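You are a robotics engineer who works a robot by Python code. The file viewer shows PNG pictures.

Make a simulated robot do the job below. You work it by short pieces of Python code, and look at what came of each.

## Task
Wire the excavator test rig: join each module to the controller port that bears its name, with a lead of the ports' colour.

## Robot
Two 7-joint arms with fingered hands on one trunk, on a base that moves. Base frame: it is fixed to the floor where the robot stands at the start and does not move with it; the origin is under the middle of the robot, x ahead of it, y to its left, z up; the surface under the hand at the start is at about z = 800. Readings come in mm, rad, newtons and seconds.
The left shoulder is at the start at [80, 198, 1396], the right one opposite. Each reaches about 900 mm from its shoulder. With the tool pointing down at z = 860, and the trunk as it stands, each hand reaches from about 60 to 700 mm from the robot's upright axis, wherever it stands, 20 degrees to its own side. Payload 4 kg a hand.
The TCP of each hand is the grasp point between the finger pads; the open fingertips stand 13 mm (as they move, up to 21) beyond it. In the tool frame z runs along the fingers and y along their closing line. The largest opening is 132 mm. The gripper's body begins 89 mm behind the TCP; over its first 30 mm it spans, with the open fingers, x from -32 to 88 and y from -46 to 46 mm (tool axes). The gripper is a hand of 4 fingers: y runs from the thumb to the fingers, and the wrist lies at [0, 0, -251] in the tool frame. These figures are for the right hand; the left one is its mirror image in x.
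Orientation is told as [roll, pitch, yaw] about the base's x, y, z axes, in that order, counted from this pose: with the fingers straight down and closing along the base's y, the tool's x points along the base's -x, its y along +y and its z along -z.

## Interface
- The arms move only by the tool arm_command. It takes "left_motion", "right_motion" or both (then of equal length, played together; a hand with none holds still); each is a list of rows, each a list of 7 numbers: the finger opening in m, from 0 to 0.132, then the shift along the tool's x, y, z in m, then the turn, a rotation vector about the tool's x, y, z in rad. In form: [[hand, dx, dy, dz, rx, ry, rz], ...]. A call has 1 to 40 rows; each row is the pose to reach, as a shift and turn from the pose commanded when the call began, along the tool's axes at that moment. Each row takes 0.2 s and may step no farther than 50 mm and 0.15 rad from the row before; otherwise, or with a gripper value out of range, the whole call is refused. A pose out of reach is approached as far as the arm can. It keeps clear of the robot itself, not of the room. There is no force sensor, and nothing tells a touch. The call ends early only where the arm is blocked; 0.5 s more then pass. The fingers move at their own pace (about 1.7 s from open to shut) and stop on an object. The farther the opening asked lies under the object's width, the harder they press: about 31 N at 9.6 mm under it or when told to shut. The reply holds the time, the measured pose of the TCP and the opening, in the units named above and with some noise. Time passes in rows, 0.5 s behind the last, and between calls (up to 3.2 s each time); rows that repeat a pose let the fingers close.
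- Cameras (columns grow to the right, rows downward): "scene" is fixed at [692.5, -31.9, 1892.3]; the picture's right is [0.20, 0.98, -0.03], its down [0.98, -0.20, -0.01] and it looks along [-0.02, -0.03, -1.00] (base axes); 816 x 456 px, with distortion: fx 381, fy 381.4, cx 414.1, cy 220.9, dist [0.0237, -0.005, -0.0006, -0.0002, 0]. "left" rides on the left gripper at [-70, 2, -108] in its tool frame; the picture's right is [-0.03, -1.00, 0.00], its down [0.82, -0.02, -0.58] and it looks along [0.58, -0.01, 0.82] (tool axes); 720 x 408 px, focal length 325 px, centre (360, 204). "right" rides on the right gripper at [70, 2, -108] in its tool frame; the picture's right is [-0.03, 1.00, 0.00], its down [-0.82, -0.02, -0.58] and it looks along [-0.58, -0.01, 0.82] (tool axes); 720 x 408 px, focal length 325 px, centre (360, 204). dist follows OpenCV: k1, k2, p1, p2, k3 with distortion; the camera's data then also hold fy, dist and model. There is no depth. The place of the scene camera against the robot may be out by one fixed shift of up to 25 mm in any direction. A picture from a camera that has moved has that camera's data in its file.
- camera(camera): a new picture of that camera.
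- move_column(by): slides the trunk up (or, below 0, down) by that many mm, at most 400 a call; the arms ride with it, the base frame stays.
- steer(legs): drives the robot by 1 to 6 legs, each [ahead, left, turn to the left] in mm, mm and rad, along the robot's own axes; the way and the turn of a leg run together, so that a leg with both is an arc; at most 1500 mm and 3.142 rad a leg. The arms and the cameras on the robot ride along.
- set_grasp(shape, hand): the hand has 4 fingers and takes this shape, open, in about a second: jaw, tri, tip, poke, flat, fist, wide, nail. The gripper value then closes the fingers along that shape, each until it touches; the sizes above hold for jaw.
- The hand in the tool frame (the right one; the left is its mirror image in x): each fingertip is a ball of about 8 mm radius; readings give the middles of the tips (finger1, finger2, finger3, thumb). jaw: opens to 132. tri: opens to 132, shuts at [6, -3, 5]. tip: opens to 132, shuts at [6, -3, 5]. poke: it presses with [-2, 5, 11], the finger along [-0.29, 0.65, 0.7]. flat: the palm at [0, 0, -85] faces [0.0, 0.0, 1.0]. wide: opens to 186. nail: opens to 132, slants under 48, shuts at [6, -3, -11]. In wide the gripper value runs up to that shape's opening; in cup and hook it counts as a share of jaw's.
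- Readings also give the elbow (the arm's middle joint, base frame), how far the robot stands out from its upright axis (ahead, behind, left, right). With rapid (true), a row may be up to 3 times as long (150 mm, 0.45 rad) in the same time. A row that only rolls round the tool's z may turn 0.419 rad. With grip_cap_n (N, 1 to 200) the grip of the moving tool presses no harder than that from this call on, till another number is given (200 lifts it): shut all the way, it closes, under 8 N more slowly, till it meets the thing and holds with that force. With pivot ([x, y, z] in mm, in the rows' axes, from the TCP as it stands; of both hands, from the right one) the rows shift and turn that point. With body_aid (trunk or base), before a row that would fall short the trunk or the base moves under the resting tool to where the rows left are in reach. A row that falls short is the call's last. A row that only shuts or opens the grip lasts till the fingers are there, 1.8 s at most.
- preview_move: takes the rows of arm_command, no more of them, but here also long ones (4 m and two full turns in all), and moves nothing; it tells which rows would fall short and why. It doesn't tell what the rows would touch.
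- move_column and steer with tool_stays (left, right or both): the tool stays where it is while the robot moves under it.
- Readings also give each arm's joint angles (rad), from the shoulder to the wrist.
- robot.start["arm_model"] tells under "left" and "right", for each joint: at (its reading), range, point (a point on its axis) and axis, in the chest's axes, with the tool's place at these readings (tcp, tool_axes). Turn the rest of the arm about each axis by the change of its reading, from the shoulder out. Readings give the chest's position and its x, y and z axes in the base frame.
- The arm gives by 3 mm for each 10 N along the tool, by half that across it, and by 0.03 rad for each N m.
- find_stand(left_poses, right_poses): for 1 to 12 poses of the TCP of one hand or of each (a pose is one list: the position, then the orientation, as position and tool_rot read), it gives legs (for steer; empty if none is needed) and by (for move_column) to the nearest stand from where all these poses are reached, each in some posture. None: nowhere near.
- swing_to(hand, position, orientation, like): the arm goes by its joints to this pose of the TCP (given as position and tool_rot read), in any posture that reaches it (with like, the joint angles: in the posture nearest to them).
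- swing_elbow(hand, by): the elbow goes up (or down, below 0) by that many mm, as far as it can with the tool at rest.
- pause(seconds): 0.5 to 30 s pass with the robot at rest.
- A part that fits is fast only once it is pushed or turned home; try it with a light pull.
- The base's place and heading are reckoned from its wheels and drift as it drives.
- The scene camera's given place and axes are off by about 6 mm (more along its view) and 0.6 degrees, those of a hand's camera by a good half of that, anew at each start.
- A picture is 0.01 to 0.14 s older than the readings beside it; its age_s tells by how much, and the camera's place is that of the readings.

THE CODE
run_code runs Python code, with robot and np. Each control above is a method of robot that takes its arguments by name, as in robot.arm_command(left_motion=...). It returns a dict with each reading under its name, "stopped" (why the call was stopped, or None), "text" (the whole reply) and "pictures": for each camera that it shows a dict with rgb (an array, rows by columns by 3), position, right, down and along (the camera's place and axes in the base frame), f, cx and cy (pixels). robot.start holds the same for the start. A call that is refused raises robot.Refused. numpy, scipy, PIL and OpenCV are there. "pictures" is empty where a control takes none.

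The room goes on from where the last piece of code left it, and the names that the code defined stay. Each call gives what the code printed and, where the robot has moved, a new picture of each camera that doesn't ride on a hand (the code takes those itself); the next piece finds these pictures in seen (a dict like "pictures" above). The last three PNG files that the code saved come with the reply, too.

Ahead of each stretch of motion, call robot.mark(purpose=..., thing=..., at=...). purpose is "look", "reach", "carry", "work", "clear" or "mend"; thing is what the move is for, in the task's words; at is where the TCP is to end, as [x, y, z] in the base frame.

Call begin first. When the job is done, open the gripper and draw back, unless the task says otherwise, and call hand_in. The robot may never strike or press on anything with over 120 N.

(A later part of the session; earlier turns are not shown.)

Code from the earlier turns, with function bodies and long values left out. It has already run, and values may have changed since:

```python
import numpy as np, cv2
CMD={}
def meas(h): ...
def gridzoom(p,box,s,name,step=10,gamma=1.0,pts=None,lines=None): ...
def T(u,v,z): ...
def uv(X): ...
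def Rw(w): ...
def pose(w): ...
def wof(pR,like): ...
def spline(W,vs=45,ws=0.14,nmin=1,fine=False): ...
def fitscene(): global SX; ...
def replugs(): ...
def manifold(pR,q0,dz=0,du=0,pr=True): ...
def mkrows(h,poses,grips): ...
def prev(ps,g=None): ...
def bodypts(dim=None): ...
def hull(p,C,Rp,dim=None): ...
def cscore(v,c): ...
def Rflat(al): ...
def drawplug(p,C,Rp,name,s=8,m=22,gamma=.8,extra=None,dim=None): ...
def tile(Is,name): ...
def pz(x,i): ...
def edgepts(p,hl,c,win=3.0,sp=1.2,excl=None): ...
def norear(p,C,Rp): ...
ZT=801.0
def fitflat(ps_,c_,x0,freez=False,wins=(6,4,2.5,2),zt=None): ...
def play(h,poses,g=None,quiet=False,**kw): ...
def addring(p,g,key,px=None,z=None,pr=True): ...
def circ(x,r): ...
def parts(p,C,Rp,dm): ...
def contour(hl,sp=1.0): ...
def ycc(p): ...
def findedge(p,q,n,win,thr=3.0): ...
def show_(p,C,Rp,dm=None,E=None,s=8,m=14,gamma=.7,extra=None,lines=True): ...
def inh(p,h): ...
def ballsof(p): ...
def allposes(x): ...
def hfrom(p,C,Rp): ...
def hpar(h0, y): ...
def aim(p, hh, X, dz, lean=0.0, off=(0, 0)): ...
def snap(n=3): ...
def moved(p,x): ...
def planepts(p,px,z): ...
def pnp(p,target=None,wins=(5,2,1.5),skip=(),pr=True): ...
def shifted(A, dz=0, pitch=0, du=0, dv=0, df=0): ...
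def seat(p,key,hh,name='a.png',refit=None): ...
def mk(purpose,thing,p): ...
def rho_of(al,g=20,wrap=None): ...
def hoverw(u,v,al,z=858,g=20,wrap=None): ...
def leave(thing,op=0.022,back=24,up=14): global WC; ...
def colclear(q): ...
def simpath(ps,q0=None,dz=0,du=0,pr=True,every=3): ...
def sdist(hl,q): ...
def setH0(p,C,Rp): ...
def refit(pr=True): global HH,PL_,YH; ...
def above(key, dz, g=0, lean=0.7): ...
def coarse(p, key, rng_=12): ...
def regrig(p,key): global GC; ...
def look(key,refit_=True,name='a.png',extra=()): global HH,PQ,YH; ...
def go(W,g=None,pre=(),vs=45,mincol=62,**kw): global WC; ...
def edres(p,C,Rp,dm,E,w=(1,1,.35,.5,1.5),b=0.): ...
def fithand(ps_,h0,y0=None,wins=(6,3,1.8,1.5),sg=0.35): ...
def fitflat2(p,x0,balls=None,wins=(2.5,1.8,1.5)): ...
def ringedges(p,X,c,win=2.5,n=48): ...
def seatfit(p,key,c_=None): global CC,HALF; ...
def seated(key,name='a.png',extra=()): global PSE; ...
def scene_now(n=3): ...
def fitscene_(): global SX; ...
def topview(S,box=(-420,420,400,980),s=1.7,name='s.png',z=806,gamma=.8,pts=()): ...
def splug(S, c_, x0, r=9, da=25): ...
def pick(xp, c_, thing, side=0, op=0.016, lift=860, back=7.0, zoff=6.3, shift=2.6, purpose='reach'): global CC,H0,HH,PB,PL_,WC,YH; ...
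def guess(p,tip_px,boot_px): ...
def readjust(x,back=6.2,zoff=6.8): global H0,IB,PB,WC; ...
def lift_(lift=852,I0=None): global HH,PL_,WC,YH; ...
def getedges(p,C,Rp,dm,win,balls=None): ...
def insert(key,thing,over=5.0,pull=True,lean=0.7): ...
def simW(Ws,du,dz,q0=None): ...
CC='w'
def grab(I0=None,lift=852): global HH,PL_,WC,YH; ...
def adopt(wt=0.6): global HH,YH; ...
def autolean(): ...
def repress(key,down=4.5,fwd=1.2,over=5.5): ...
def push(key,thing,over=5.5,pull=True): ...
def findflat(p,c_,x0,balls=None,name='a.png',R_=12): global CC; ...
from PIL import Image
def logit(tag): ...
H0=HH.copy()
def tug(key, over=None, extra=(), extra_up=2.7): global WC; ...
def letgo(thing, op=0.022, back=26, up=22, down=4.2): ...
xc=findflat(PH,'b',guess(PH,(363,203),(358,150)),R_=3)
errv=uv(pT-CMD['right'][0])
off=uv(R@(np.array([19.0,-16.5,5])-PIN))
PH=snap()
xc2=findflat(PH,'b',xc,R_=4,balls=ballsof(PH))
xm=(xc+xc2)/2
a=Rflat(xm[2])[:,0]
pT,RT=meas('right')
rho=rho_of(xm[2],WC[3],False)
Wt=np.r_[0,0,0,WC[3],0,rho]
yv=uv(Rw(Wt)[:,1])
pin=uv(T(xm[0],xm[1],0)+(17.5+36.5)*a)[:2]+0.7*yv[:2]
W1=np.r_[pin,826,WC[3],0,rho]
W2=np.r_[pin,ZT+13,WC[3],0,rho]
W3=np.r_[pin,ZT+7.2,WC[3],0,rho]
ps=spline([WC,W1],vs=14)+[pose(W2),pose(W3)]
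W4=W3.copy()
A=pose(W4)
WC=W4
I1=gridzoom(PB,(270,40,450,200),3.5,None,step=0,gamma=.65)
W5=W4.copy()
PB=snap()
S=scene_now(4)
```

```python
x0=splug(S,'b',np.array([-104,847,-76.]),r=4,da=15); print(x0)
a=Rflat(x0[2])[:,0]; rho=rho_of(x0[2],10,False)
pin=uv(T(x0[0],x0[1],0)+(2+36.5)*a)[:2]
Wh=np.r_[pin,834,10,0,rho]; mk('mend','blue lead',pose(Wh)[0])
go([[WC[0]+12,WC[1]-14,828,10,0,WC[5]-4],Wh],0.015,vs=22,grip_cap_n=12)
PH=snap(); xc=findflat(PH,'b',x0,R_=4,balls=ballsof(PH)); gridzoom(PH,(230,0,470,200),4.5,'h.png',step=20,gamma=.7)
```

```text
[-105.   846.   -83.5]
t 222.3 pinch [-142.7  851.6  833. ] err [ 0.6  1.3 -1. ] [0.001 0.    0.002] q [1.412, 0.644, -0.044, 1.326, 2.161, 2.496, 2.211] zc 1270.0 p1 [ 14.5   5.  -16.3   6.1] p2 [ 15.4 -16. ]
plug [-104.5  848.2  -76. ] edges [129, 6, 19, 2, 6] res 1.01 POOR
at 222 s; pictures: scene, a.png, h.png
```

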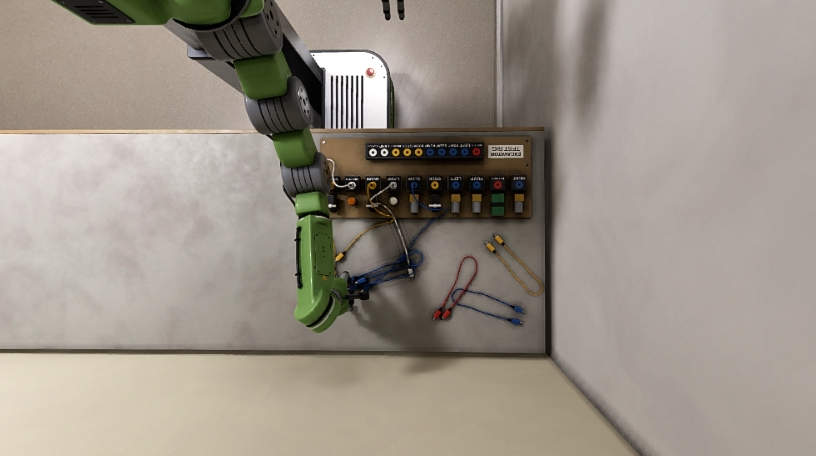

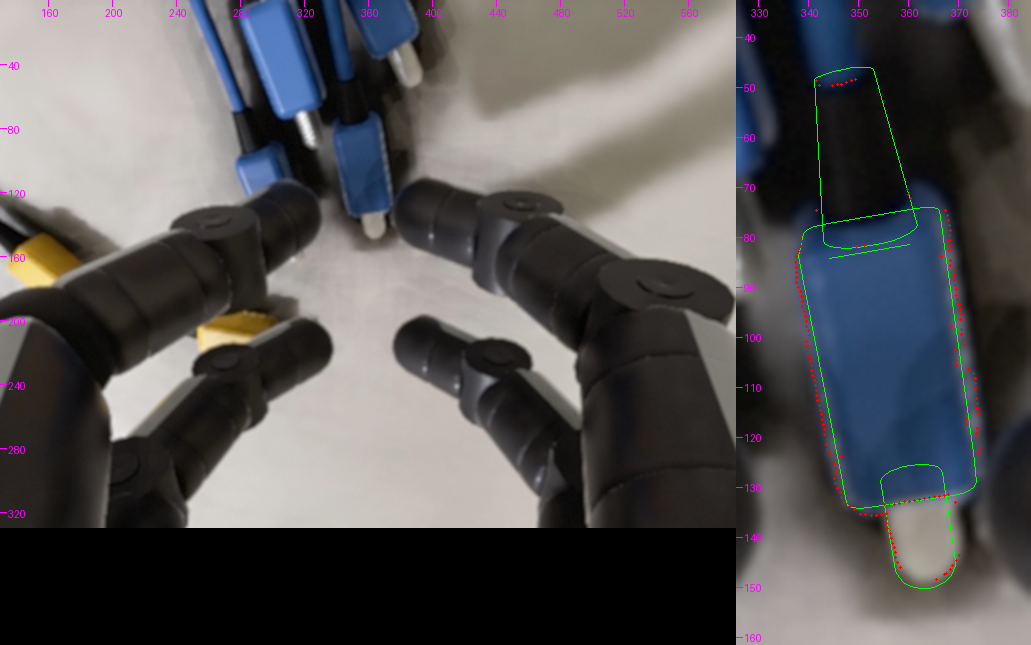

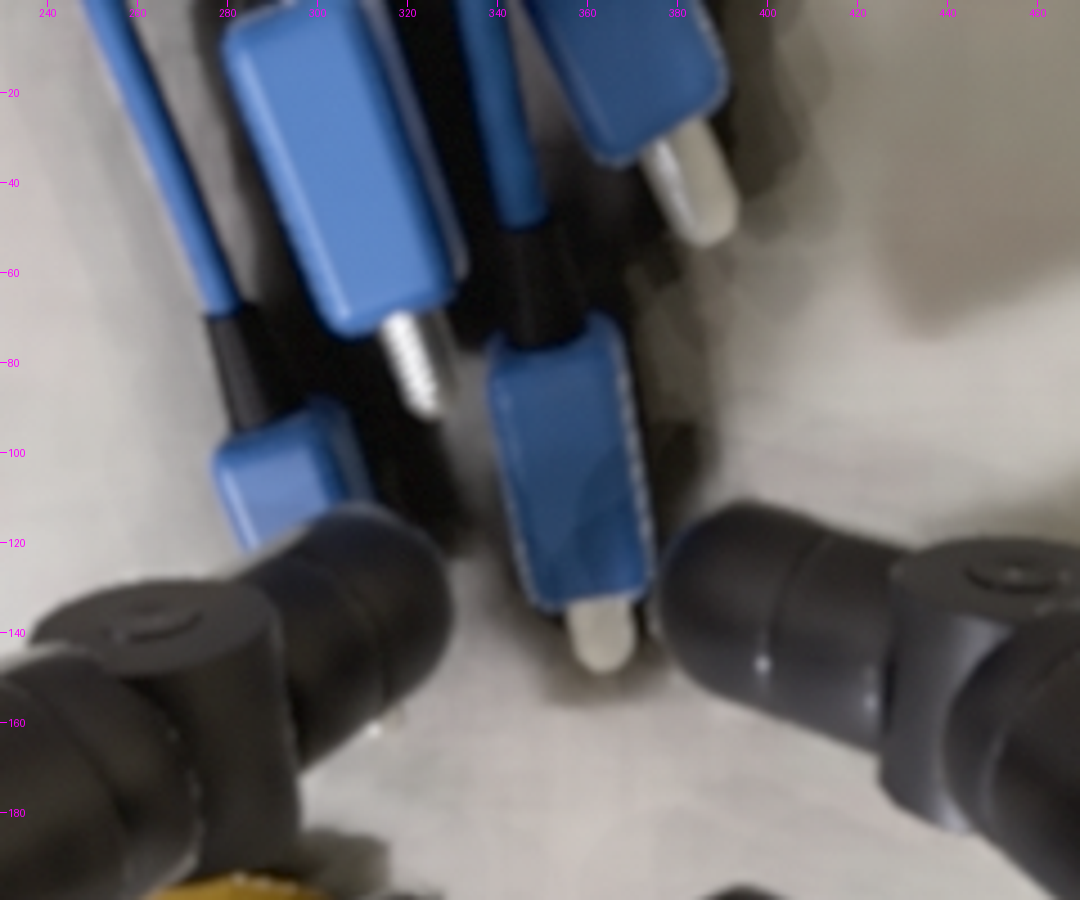

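```python
a=Rflat(xc[2])[:,0]
pT,RT=meas('right'); CMD['right']=(np.r_[pT[:2],CMD['right'][0][2]],RT); WC=wof(CMD['right'],WC)
rho=rho_of(xc[2],WC[3],False); yv=uv(Rw(np.r_[0,0,0,WC[3],0,rho])[:,1])[:2]
pin=uv(T(xc[0],xc[1],0)+(3+36.5)*a)[:2]; o=[WC[3],0,rho]
W2=np.r_[pin+.8*yv,ZT+17,o]; W25=np.r_[pin+2.8*yv,ZT+11,o]; W3=np.r_[pin+3*yv,ZT+6,o]
ps=spline([WC,W2],vs=9)+[pose(W25),pose(W3)]
mk('mend','blue lead',ps[-1][0]); play('right',ps,0.013); WC=W3
PB=snap(); I0=gridzoom(PB,(260,30,450,200),3.3,None,step=0,gamma=.65)
A=CMD['right']; play('right',[A,A],0.002,grip_cap_n=8)
PB=snap(); tile([I0,gridzoom(PB,(260,30,450,200),3.3,None,step=0,gamma=.65)],'a.png')
```

```text
t 223.5 pinch [-141.4  858.7  809.5] err [ 0.7 -2.   2.6] [ 0.001  0.005 -0.002] q [1.415, 0.674, -0.086, 1.255, 2.283, 2.334, 2.19] zc 1269.3 p1 [ 14.8   5.3 -14.9   5. ] p2 [ 14.4 -14.9]
t 224.4 pinch [-141.8  860.   810.6] err [ 0.2 -0.7  3.7] [-0.001  0.005 -0.002] q [1.417, 0.674, -0.086, 1.253, 2.288, 2.33, 2.192] zc 1269.2 p1 [ 6.7  5.5 -6.6  5.3] p2 [ 13.9 -12.1]
at 224 s; pictures: scene, a.png
```

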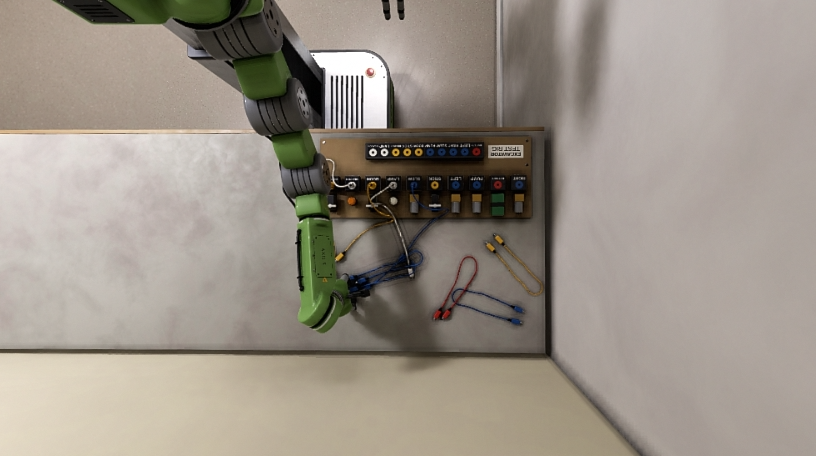

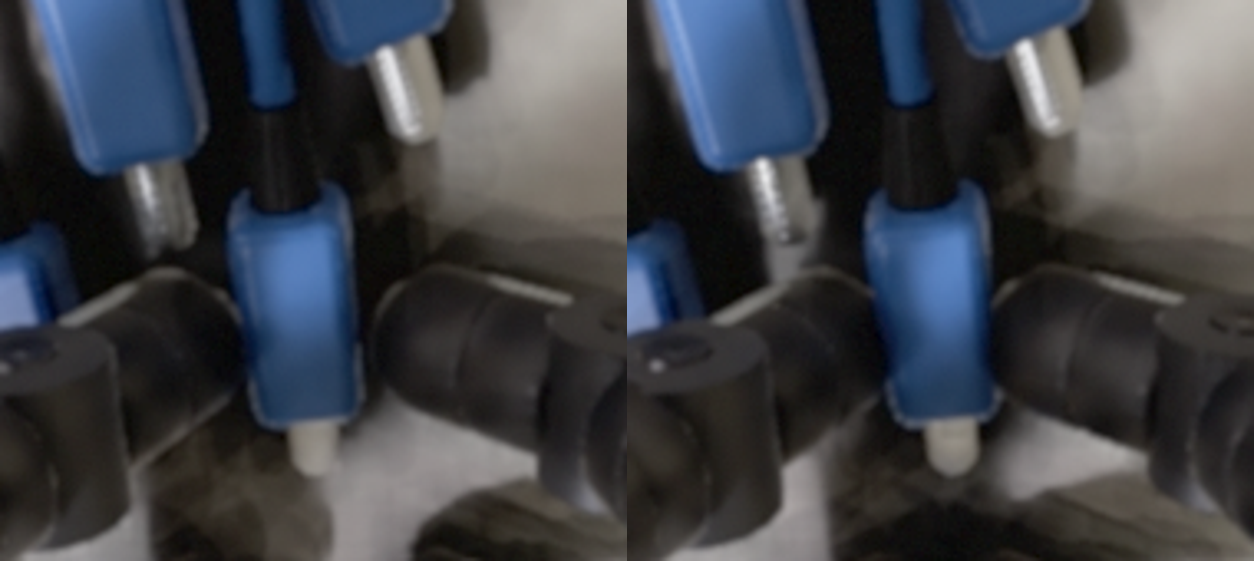

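```python
W4=WC.copy(); W4[:3]+=[-10,8,8]; W4[5]+=1; W5=WC.copy(); W5[:3]+=[-44,62,1.5]; W5[5]+=14
W45=(W4+W5)/2; W45[2]=W4[2]
go([W4,W45,W5],vs=13,grip_cap_n=12)
PB=snap(); gridzoom(PB,(200,0,520,240),2.8,'a.png',step=20,gamma=.65)
S=scene_now(4); topview(S,(-300,150,680,1000),2.6,'s.png')
```

```text
t 226.3 pinch [-187.5  921.5  809.1] err [-1.5 -1.2  0.7] [-0.004  0.003 -0.004] q [1.51, 0.92, -0.157, 0.911, 2.456, 2.054, 2.023] zc 1271.5 p1 [ 5.2  4.6 -5.6  4.4] p2 [ 12.8 -10. ]
at 226 s; pictures: scene, a.png, s.png
```

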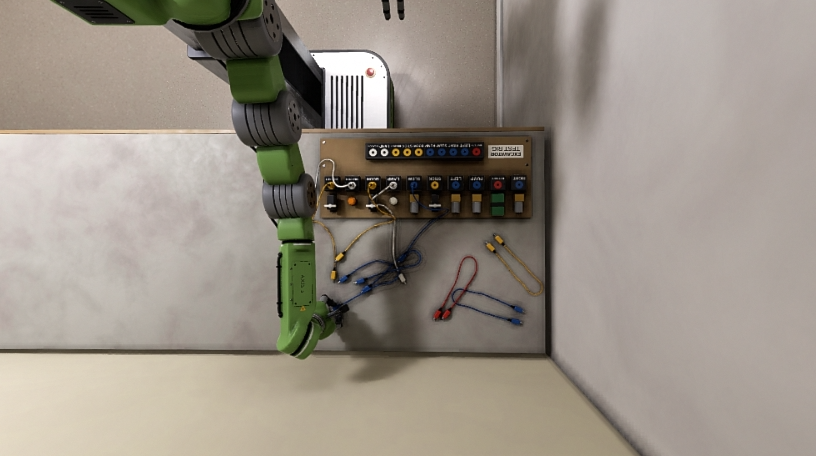

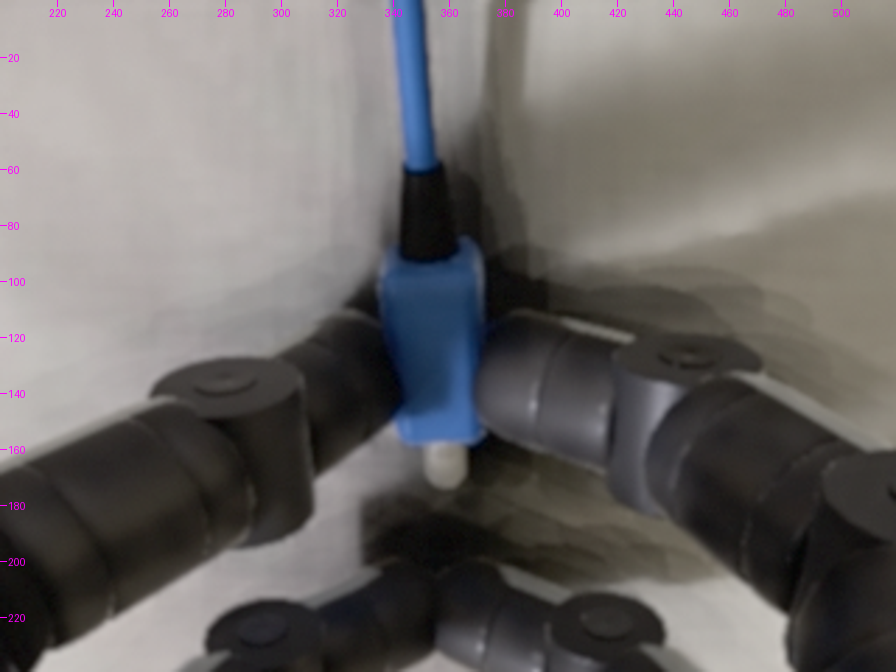

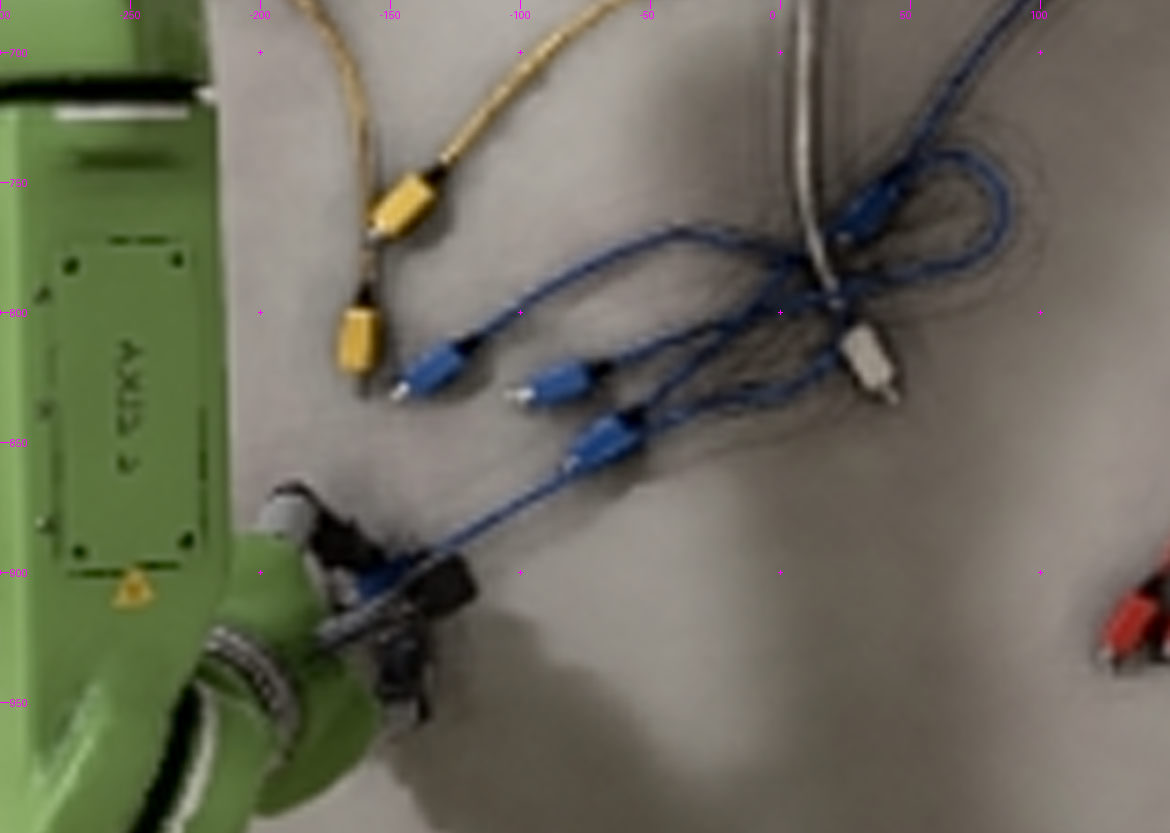

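```python
A=CMD['right']; play('right',[A],0.018)
PB=snap(); x=findflat(PB,'b',guess(PB,(359,174),(351,75)),R_=2,balls=ballsof(PB),name=None)
def slideon(x,back=6.4,zoff=6.4,vs=12):
    global WC,PB,H0,IB
    al=x[2]; a=Rflat(al)[:,0]; pT,RT=meas('right'); CMD['right']=(np.r_[pT[:2],CMD['right'][0][2]],RT); WC=wof(CMD['right'],WC)
    pin=uv(T(x[0],x[1],0)-back*a); rho=rho_of(al,WC[3],False); rho+=360*round((WC[5]-rho)/360)
    W3=np.r_[pin[:2],ZT+zoff,WC[3],0,rho]; W0=WC.copy(); W0[2]=ZT+11; W1=W3.copy(); W1[2]=ZT+11
    ps=spline([W0,W1],vs=vs,ws=.1)+[pose(W3)]; mk('reach','blue lead',ps[-1][0]); play('right',ps,[0.018]*(len(ps)-1)+[0.0148]); WC=W3
    PB=snap(); pT,RT=PB['tool']; g=uv(pT+RT@np.array([-25.2,0,7.7])); x=np.array([g[0],g[1],al])
    x,(C,Rp),E=fitflat2(PB,fitflat([PB],CC,x,wins=(6,4,2.5,2))[0][:3],ballsof(PB)); H0=setH0(PB,C,Rp); IB=show_(PB,C,Rp,None,E,s=5,m=16)
    print('on table',x.round(1),'H0',H0[:3].round(1),np.degrees(H0[5]).round(1),[len(e) for e in E])
gridzoom(PB,(200,0,520,240),2.8,'a.png',step=20,gamma=.65)
```

```text
t 227.8 pinch [-186.4  921.4  808.3] err [-0.4 -1.4 -0.1] [-0.006  0.003 -0.004] q [1.508, 0.92, -0.159, 0.909, 2.457, 2.049, 2.026] zc 1271.4 p1 [ 13.5   4.2 -13.1   4.3] p2 [ 18.  -17.7]
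plug [-152.8  906.6  -39. ] edges [37, 20, 6, 0, 6] res 0.72 POOR
at 228 s; pictures: scene, a.png
```

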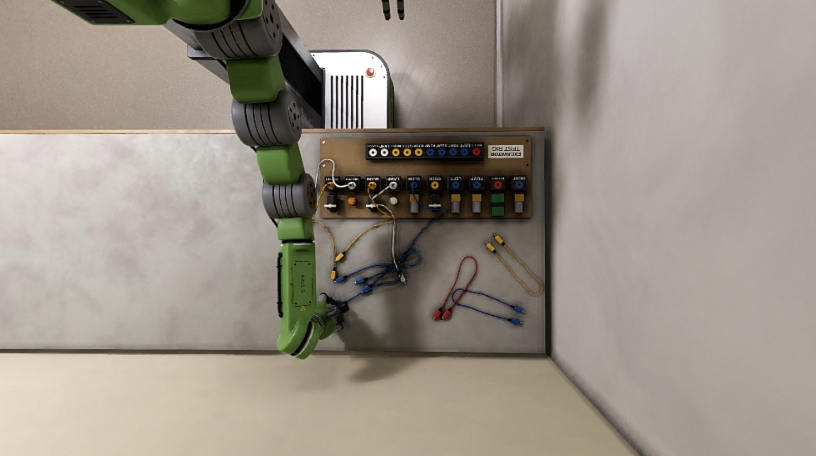

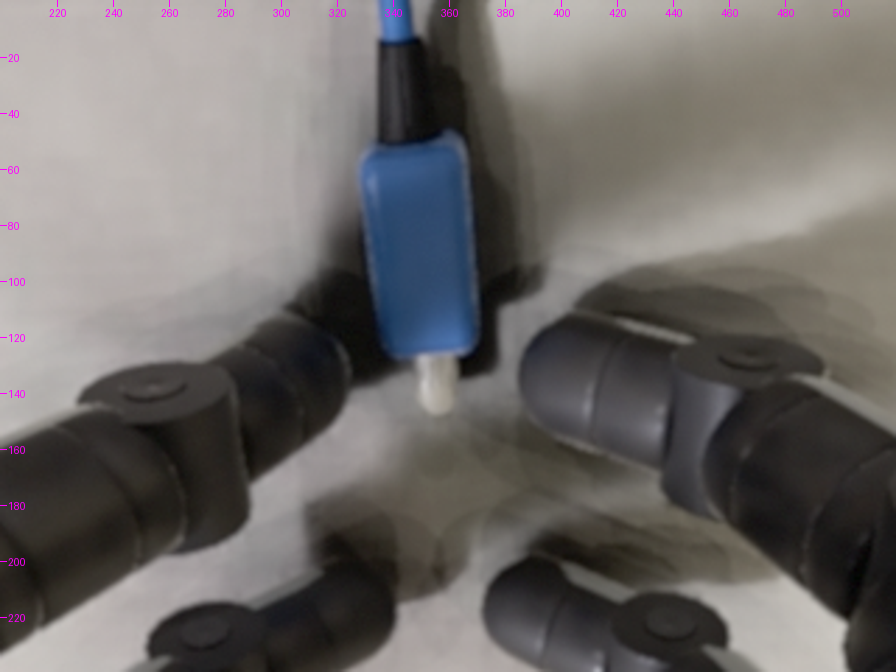

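```python
x=findflat(PB,'b',guess(PB,(356,147),(342,30)),R_=2,balls=ballsof(PB),name='b.png')
assert abs(x[2]+57)<10
slideon(x); IB.save('a.png')
```

```text
plug [-141.2  896.5  -57.7] edges [174, 47, 28, 0, 6] res 1.00 OK
t 229.7 pinch [-135.7  893.   808.3] err [0.2 0.1 0.8] [ 0.005 -0.003  0.006] q [1.41, 0.792, -0.106, 1.068, 2.368, 2.189, 1.974] zc 1269.4 p1 [ 13.5   4.2 -13.1   4.3] p2 [ 12.2 -11.9]
on table [-134.8  891.4  -65.2] H0 [-17.   -0.9   7.7] 7.1 [75, 8, 10, 4, 2]
at 230 s; pictures: scene, b.png, a.png
```

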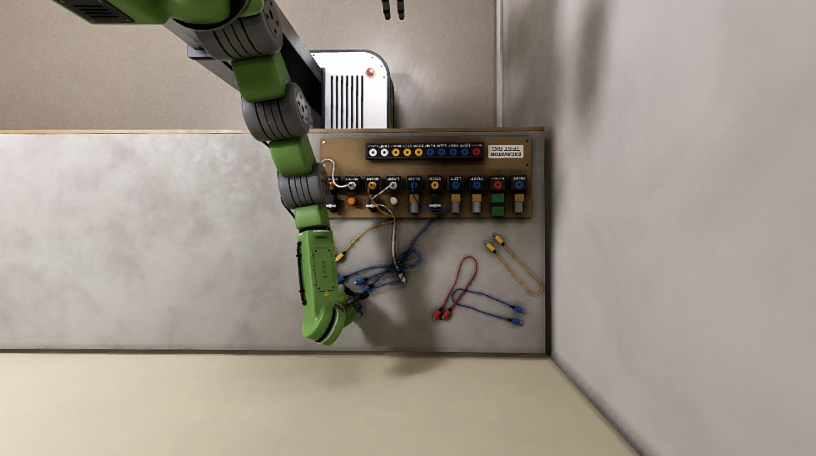

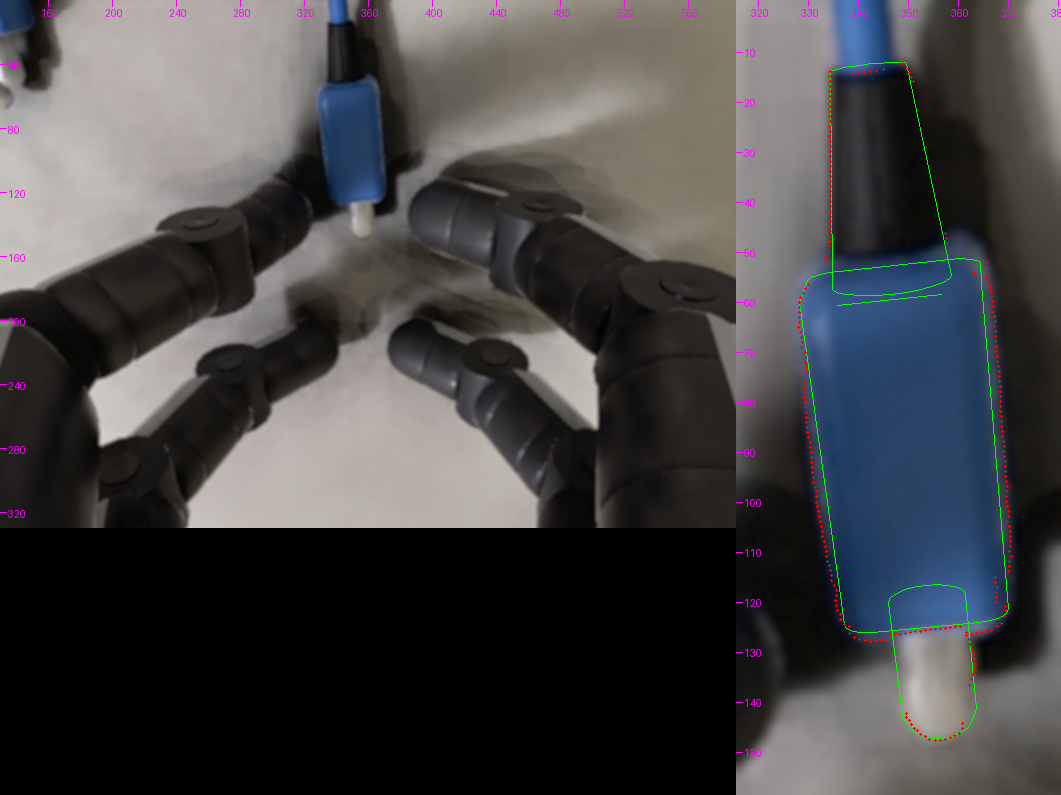

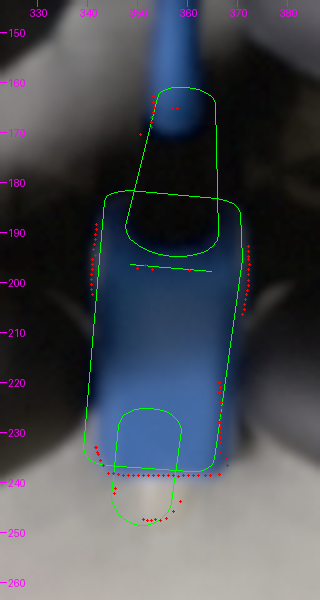

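```python
A=shifted(CMD['right'],3); play('right',[A],0.024,grip_cap_n=200)
PB=snap(); x=findflat(PB,'b',guess(PB,(353,248),(358,180)),R_=3,balls=ballsof(PB),name='b.png')
```

```text
code2:7: RuntimeWarning: invalid value encountered in divide
  def unit(v): v=np.array(v,float); return v/np.linalg.norm(v)
refused NaN is not a number from -1.5 to 1.5
Traceback (most recent call last):
  File "code120", line 1, in <module>
    A=shifted(CMD['right'],3); play('right',[A],0.024,grip_cap_n=200)
                               ~~~~^^^^^^^^^^^^^^^^^^^^^^^^^^^^^^^^^^
  File "code30", line 9, in play
    try: r=upd(robot.arm_command(**{h+'_motion':mkrows(h,ps,gs)},**kw))
               ~~~~~~~~~~~~~~~~~^^^^^^^^^^^^^^^^^^^^^^^^^^^^^^^^^^^^^^
Refused: NaN is not a number from -1.5 to 1.5
at 230 s; pictures: none, as the robot has not moved
```

```python
W=WC.copy(); W[2]=ZT+10; play('right',[pose(W)],0.024,grip_cap_n=200); WC=W
PB=snap(); x=findflat(PB,'b',guess(PB,(353,248),(358,180)),R_=3,balls=ballsof(PB),name='b.png')
```

```text
t 230.6 pinch [-136.7  893.3  810.1] err [-0.8  0.4 -1. ] [ 0.008 -0.004  0.006] q [1.412, 0.787, -0.101, 1.079, 2.356, 2.206, 1.963] zc 1268.9 p1 [ 19.1   5.  -18.8   4.6] p2 [ 18.4 -18.7]
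plug [-134.9  892.3  -60.8] edges [123, 4, 6, 9, 3] res 1.10 POOR
at 231 s; pictures: scene, b.png
```

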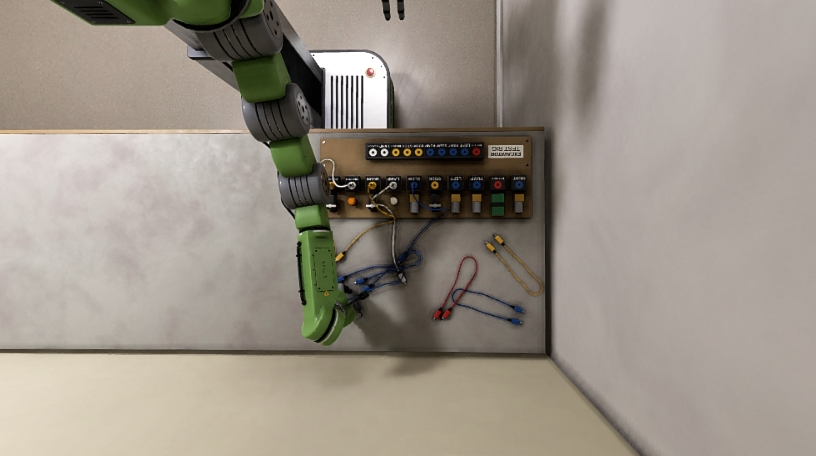

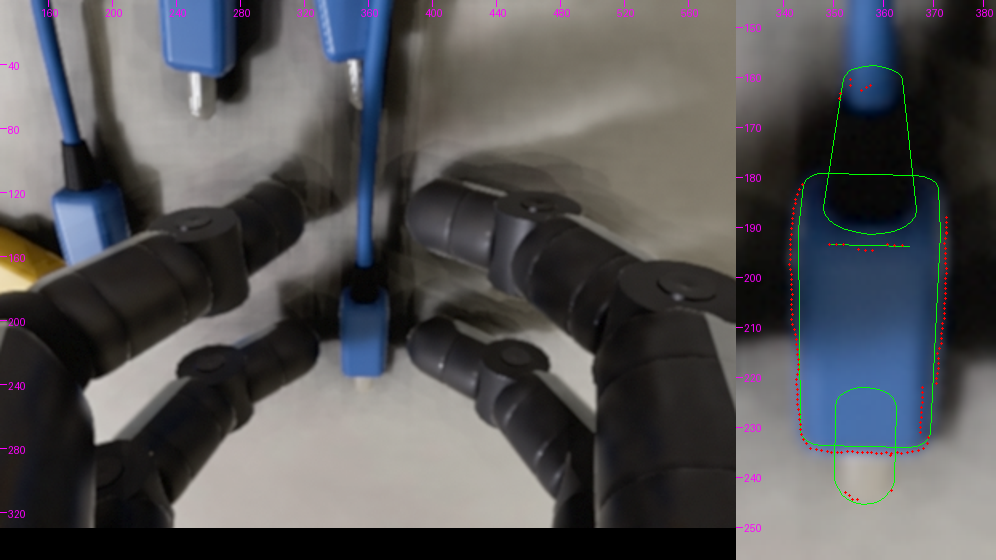

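```python
x[2]=-59.5; slideon(x,back=6.0,zoff=6.6,vs=8); tile([IB,gridzoom(PB,(290,60,430,280),2.6,None,step=0,gamma=.6)],'a.png')
```

```text
t 231.7 pinch [-127.9  889.4  808.2] err [ 1.8 -0.   0.7] [ 0.     0.006 -0.008] q [1.403, 0.778, -0.101, 1.086, 2.37, 2.203, 1.993] zc 1271.3 p1 [ 12.5   4.  -13.2   3.9] p2 [ 11.2 -12.7]
on table [-133.7  891.7  -58.3] H0 [-25.   -1.    7.7] -0.7 [67, 0, 12, 12, 5]
at 232 s; pictures: scene, a.png
```

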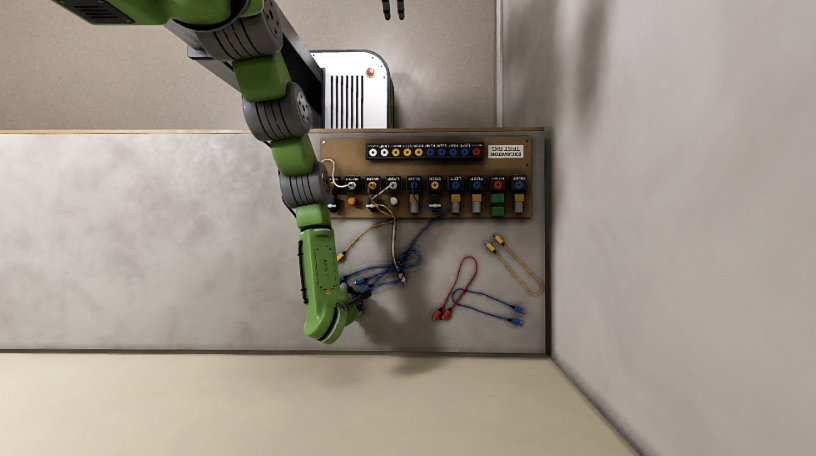

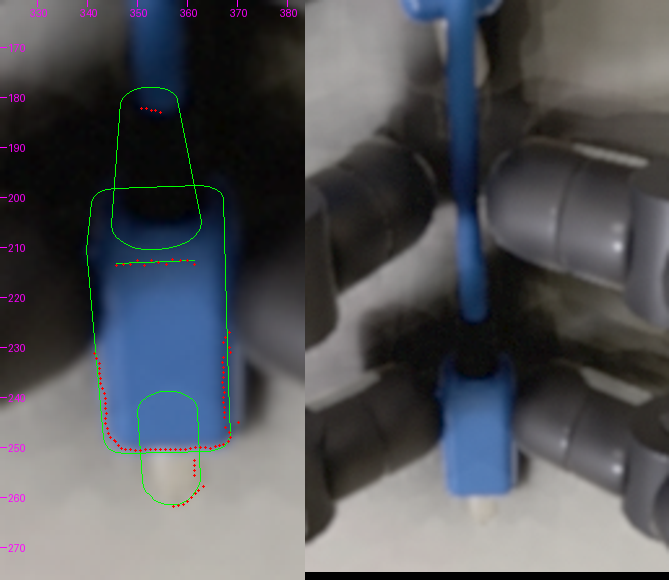

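```python
CC='b'; grab(IB,lift=850); S=scene_now(4); topview(S,(-300,150,680,1000),2.6,'s.png')
```

```text
t 233.8 pinch [-128.8  888.9  849.1] err [ 0.9 -0.4 -0.8] [-0.003  0.006 -0.002] q [1.405, 0.759, -0.028, 1.152, 2.236, 2.405, 1.862] zc 1271.2 p1 [ 5.4  1.8 -5.5  2.7] p2 [ 8.3 -6.4]
in hand [ 0.12 -1.61  0.08] [  0.  -39.7  15. ] [0, 13, 0, 7, 0]
Traceback (most recent call last):
  File "code123", line 1, in <module>
    CC='b'; grab(IB,lift=850); S=scene_now(4); topview(S,(-300,150,680,1000),2.6,'s.png')
            ~~~~^^^^^^^^^^^^^
  File "code74", line 9, in grab
    if f[1,1]-f[2,1]<16: raise RuntimeError('empty pinch')
                         ^^^^^^^^^^^^^^^^^^^^^^^^^^^^^^^^^
RuntimeError: empty pinch
at 234 s; pictures: scene, a.png
```

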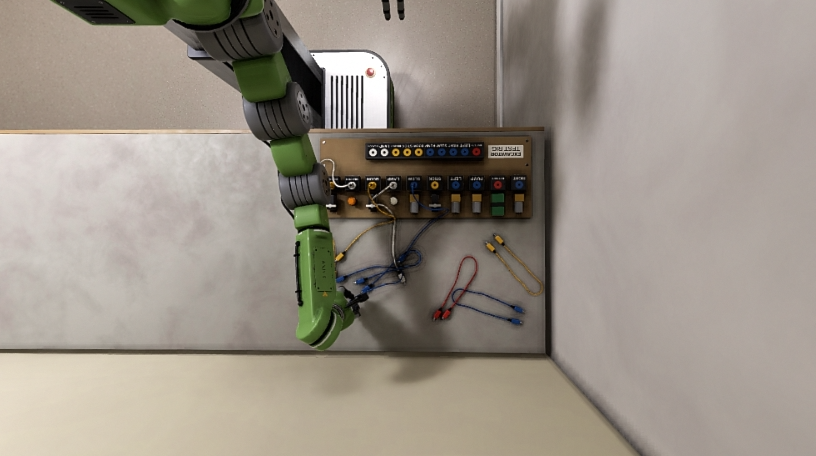

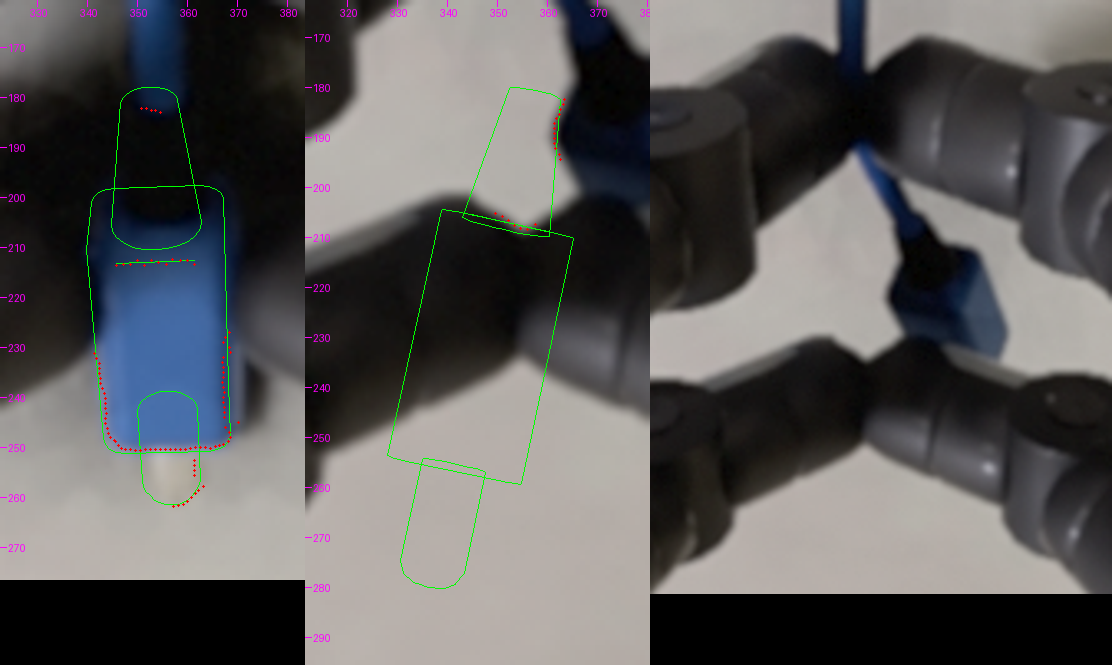

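```python
S=scene_now(6); topview(S,(-300,250,680,1010),2.3,'s.png')
path=[[-60,900,925,20,25,-245],[110,895,1030,30,52,-228],[235,880,1140,35,70,-212],[205,880,1235,35,78,-205]]
ps=spline([WC]+path,vs=35); print(WC, simpath(ps,every=3)[1:], prev(ps))
```

```text
0 [1.39 0.7  0.   1.24 2.23 2.4  1.85] dq 0.09 col 176 elb [-164.  573. 1038.] wr [-110.  865. 1116.] 
3 [1.31 0.51 0.08 1.61 2.39 2.22 1.86] dq 0.10 col 168 elb [-156.  530. 1004.] wr [ -86.  789. 1153.] 
6 [1.17 0.44 0.09 1.77 2.54 1.95 1.9 ] dq 0.09 col 168 elb [-135.  505.  992.] wr [ -36.  736. 1169.] 
9 [1.02 0.46 0.08 1.79 2.61 1.68 1.9 ] dq 0.09 col 172 elb [-107.  496.  995.] wr [  22.  704. 1180.] 
12 [0.88 0.54 0.07 1.73 2.62 1.45 1.89] dq 0.07 col 180 elb [ -73.  494. 1009.] wr [  84.  682. 1195.] 
15 [0.85 0.6  0.11 1.76 2.63 1.37 1.74] dq 0.07 col 184 elb [ -56.  505. 1027.] wr [  89.  669. 1242.] 
17 [0.89 0.61 0.15 1.81 2.65 1.43 1.64] dq 0.03 col 184 elb [ -58.  516. 1036.] wr [  65.  667. 1272.] 
[-129.779  889.268  850.      10.       0.    -249.5  ] (np.int64(0), np.float64(167.24411656375088), np.float64(992.0026182470734)) True
at 234 s; pictures: scene, s.png
```

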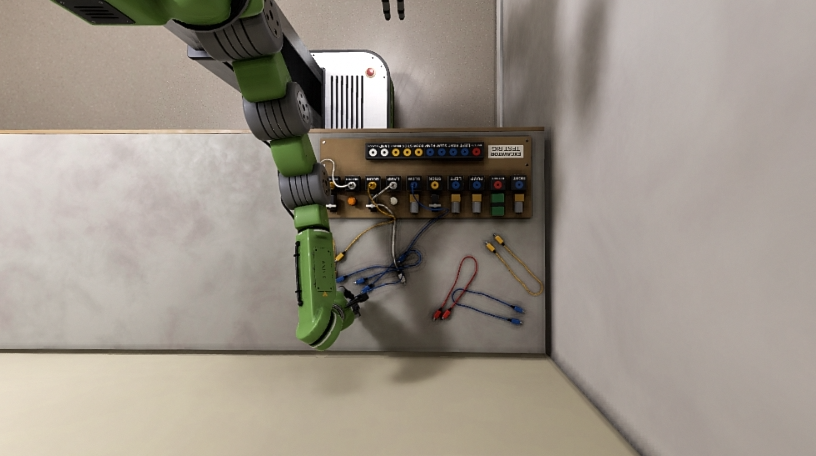

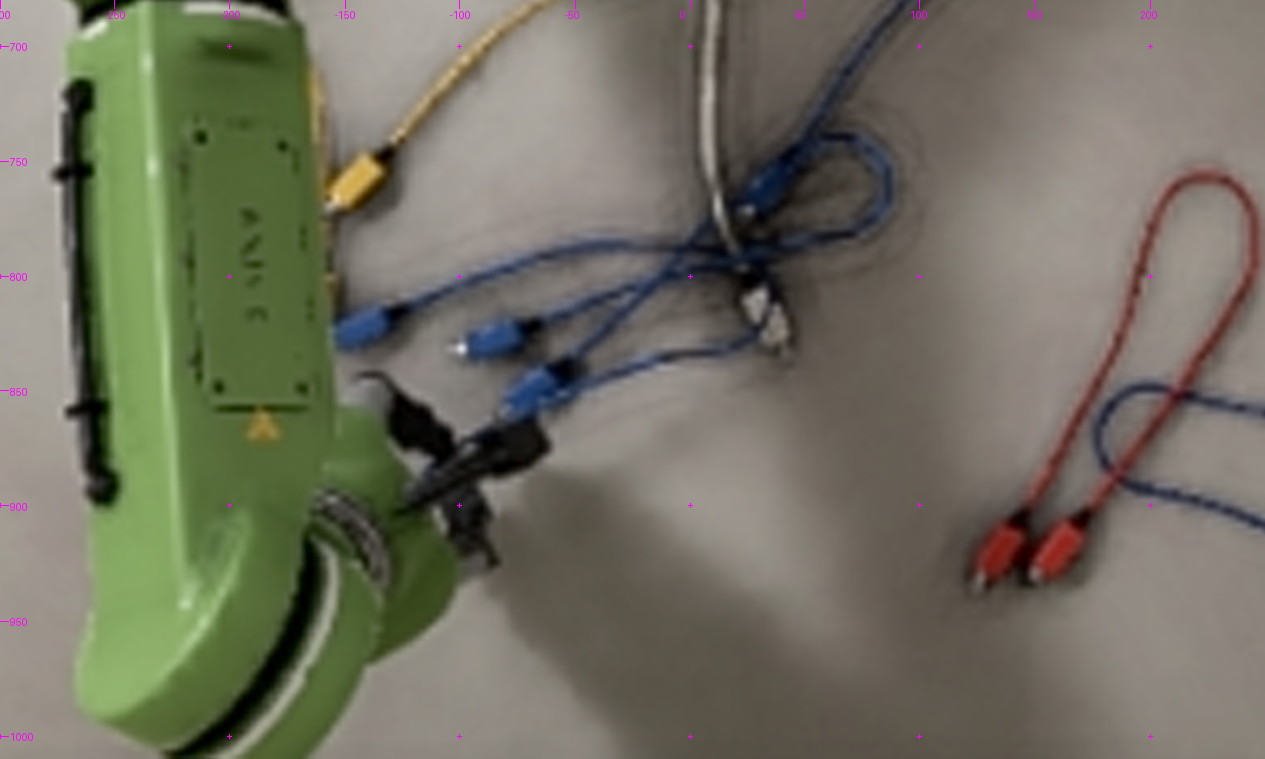

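```python
mk('mend','blue lead',pose(path[-1])[0]); go(path,vs=32)
S=scene_now(4); topview(S,(-300,450,380,1030),1.6,'s.png')
p=snap(); Image.fromarray(p['rgb']).save('h.png')
```

```text
t 238.0 pinch [ 205.   878.5 1236.1] err [ 0.  -1.4  1.1] [-0.006 -0.003  0.003] q [0.892, 0.572, 0.216, 1.778, 2.667, 1.421, 1.644] zc 1270.7 p1 [ 5.4  1.8 -5.5  2.7] p2 [ 8.3 -6.4]
at 240 s; pictures: scene, s.png, h.png
```

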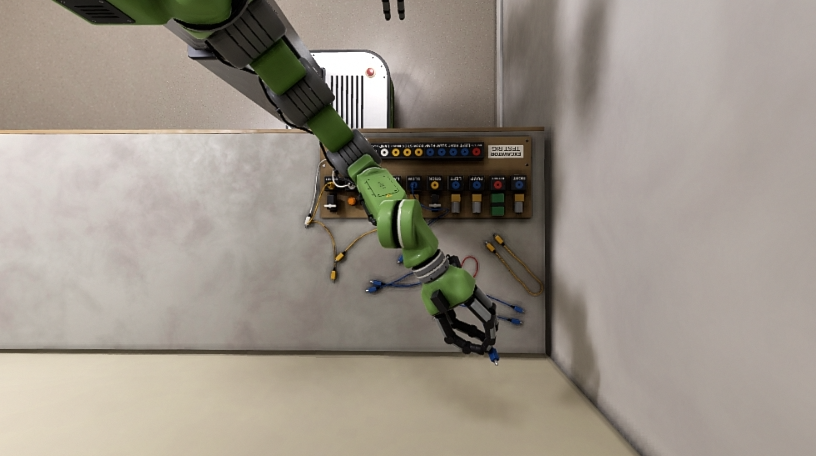

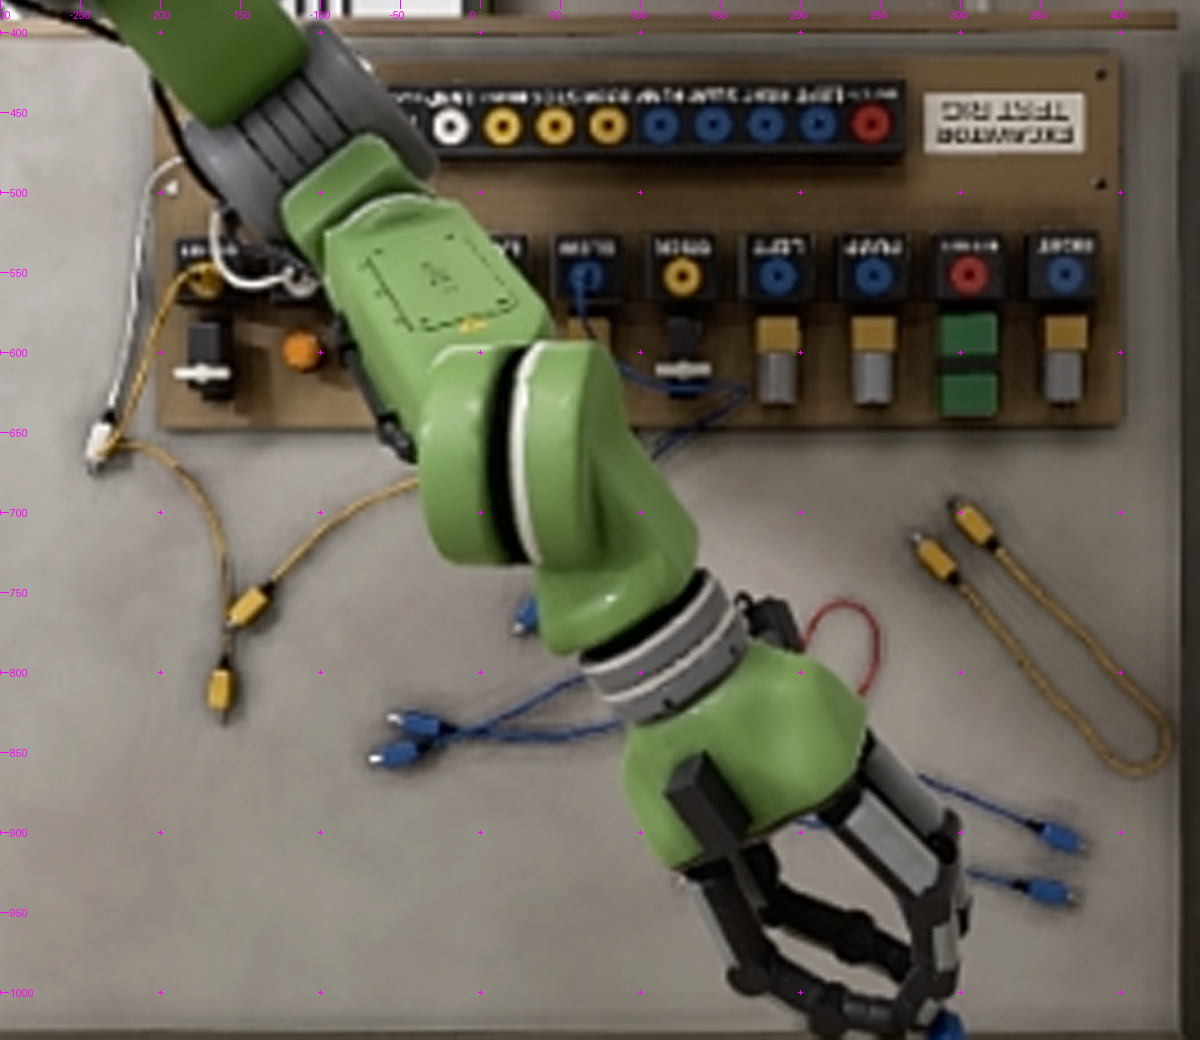

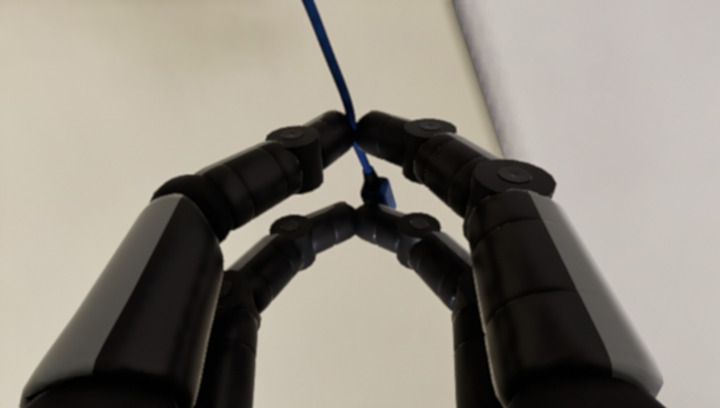

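```python
path=[[130,905,1228,28,76,-210],[40,915,1215,20,74,-218]]
mk('mend','blue lead',pose(np.array([-270,900,812,10,0,-280.]))[0]); go(path,vs=30)
S=scene_now(2); topview(S,(-300,450,380,1030),1.6,'s.png')
```

```text
t 242.1 pinch [  40.6  913.8 1216.1] err [ 0.6 -1.2  1.2] [-0.003  0.002  0.006] q [1.108, 0.443, 0.297, 1.922, 2.541, 1.639, 1.803] zc 1270.7 p1 [ 5.4  1.8 -5.9  1.8] p2 [ 6.1 -4.6]
at 242 s; pictures: scene, s.png
```

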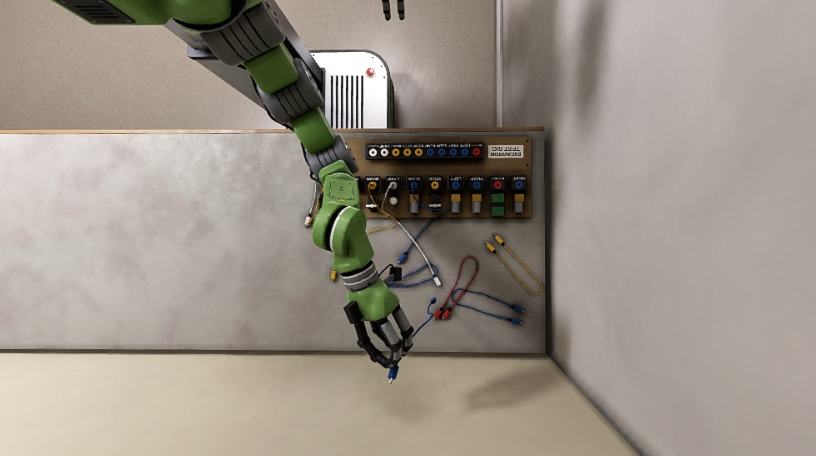

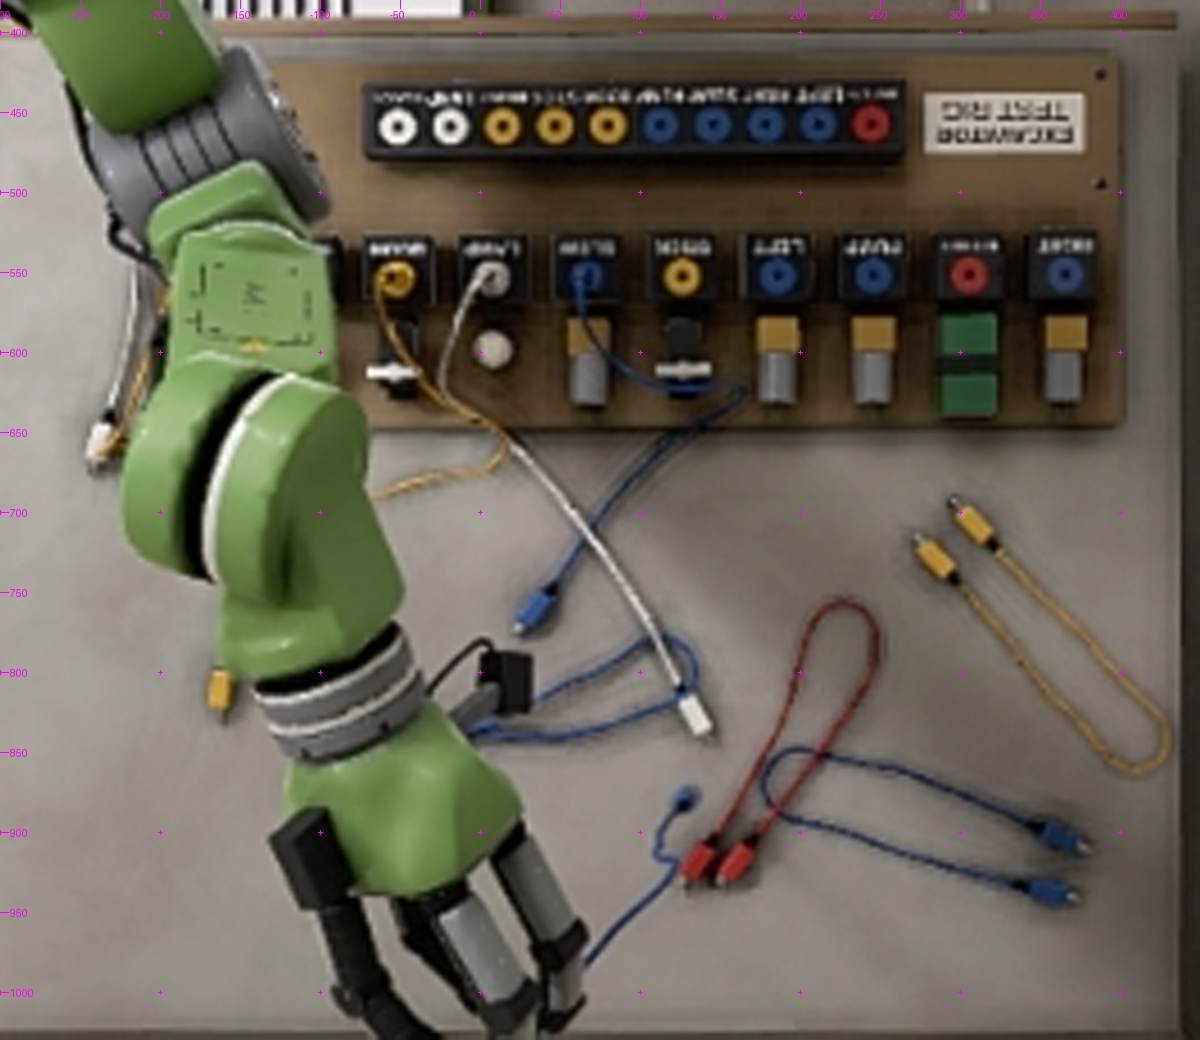

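```python
S=scene_now(2); topview(S,(-200,300,700,1050),2.2,'s.png'); print(uv(S['position']))
p=snap(); Image.fromarray(p['rgb']).save('h.png'); print(p['raw']['tips'])
```

```text
[  91.979  680.803 1894.15 ]
[[ 17.7   6.1   5.3]
 [-17.4   5.4   1.8]
 [-18.1  -5.9   1.8]
 [ 18.5  -4.6   4.6]]
at 245 s; pictures: s.png, h.png
```

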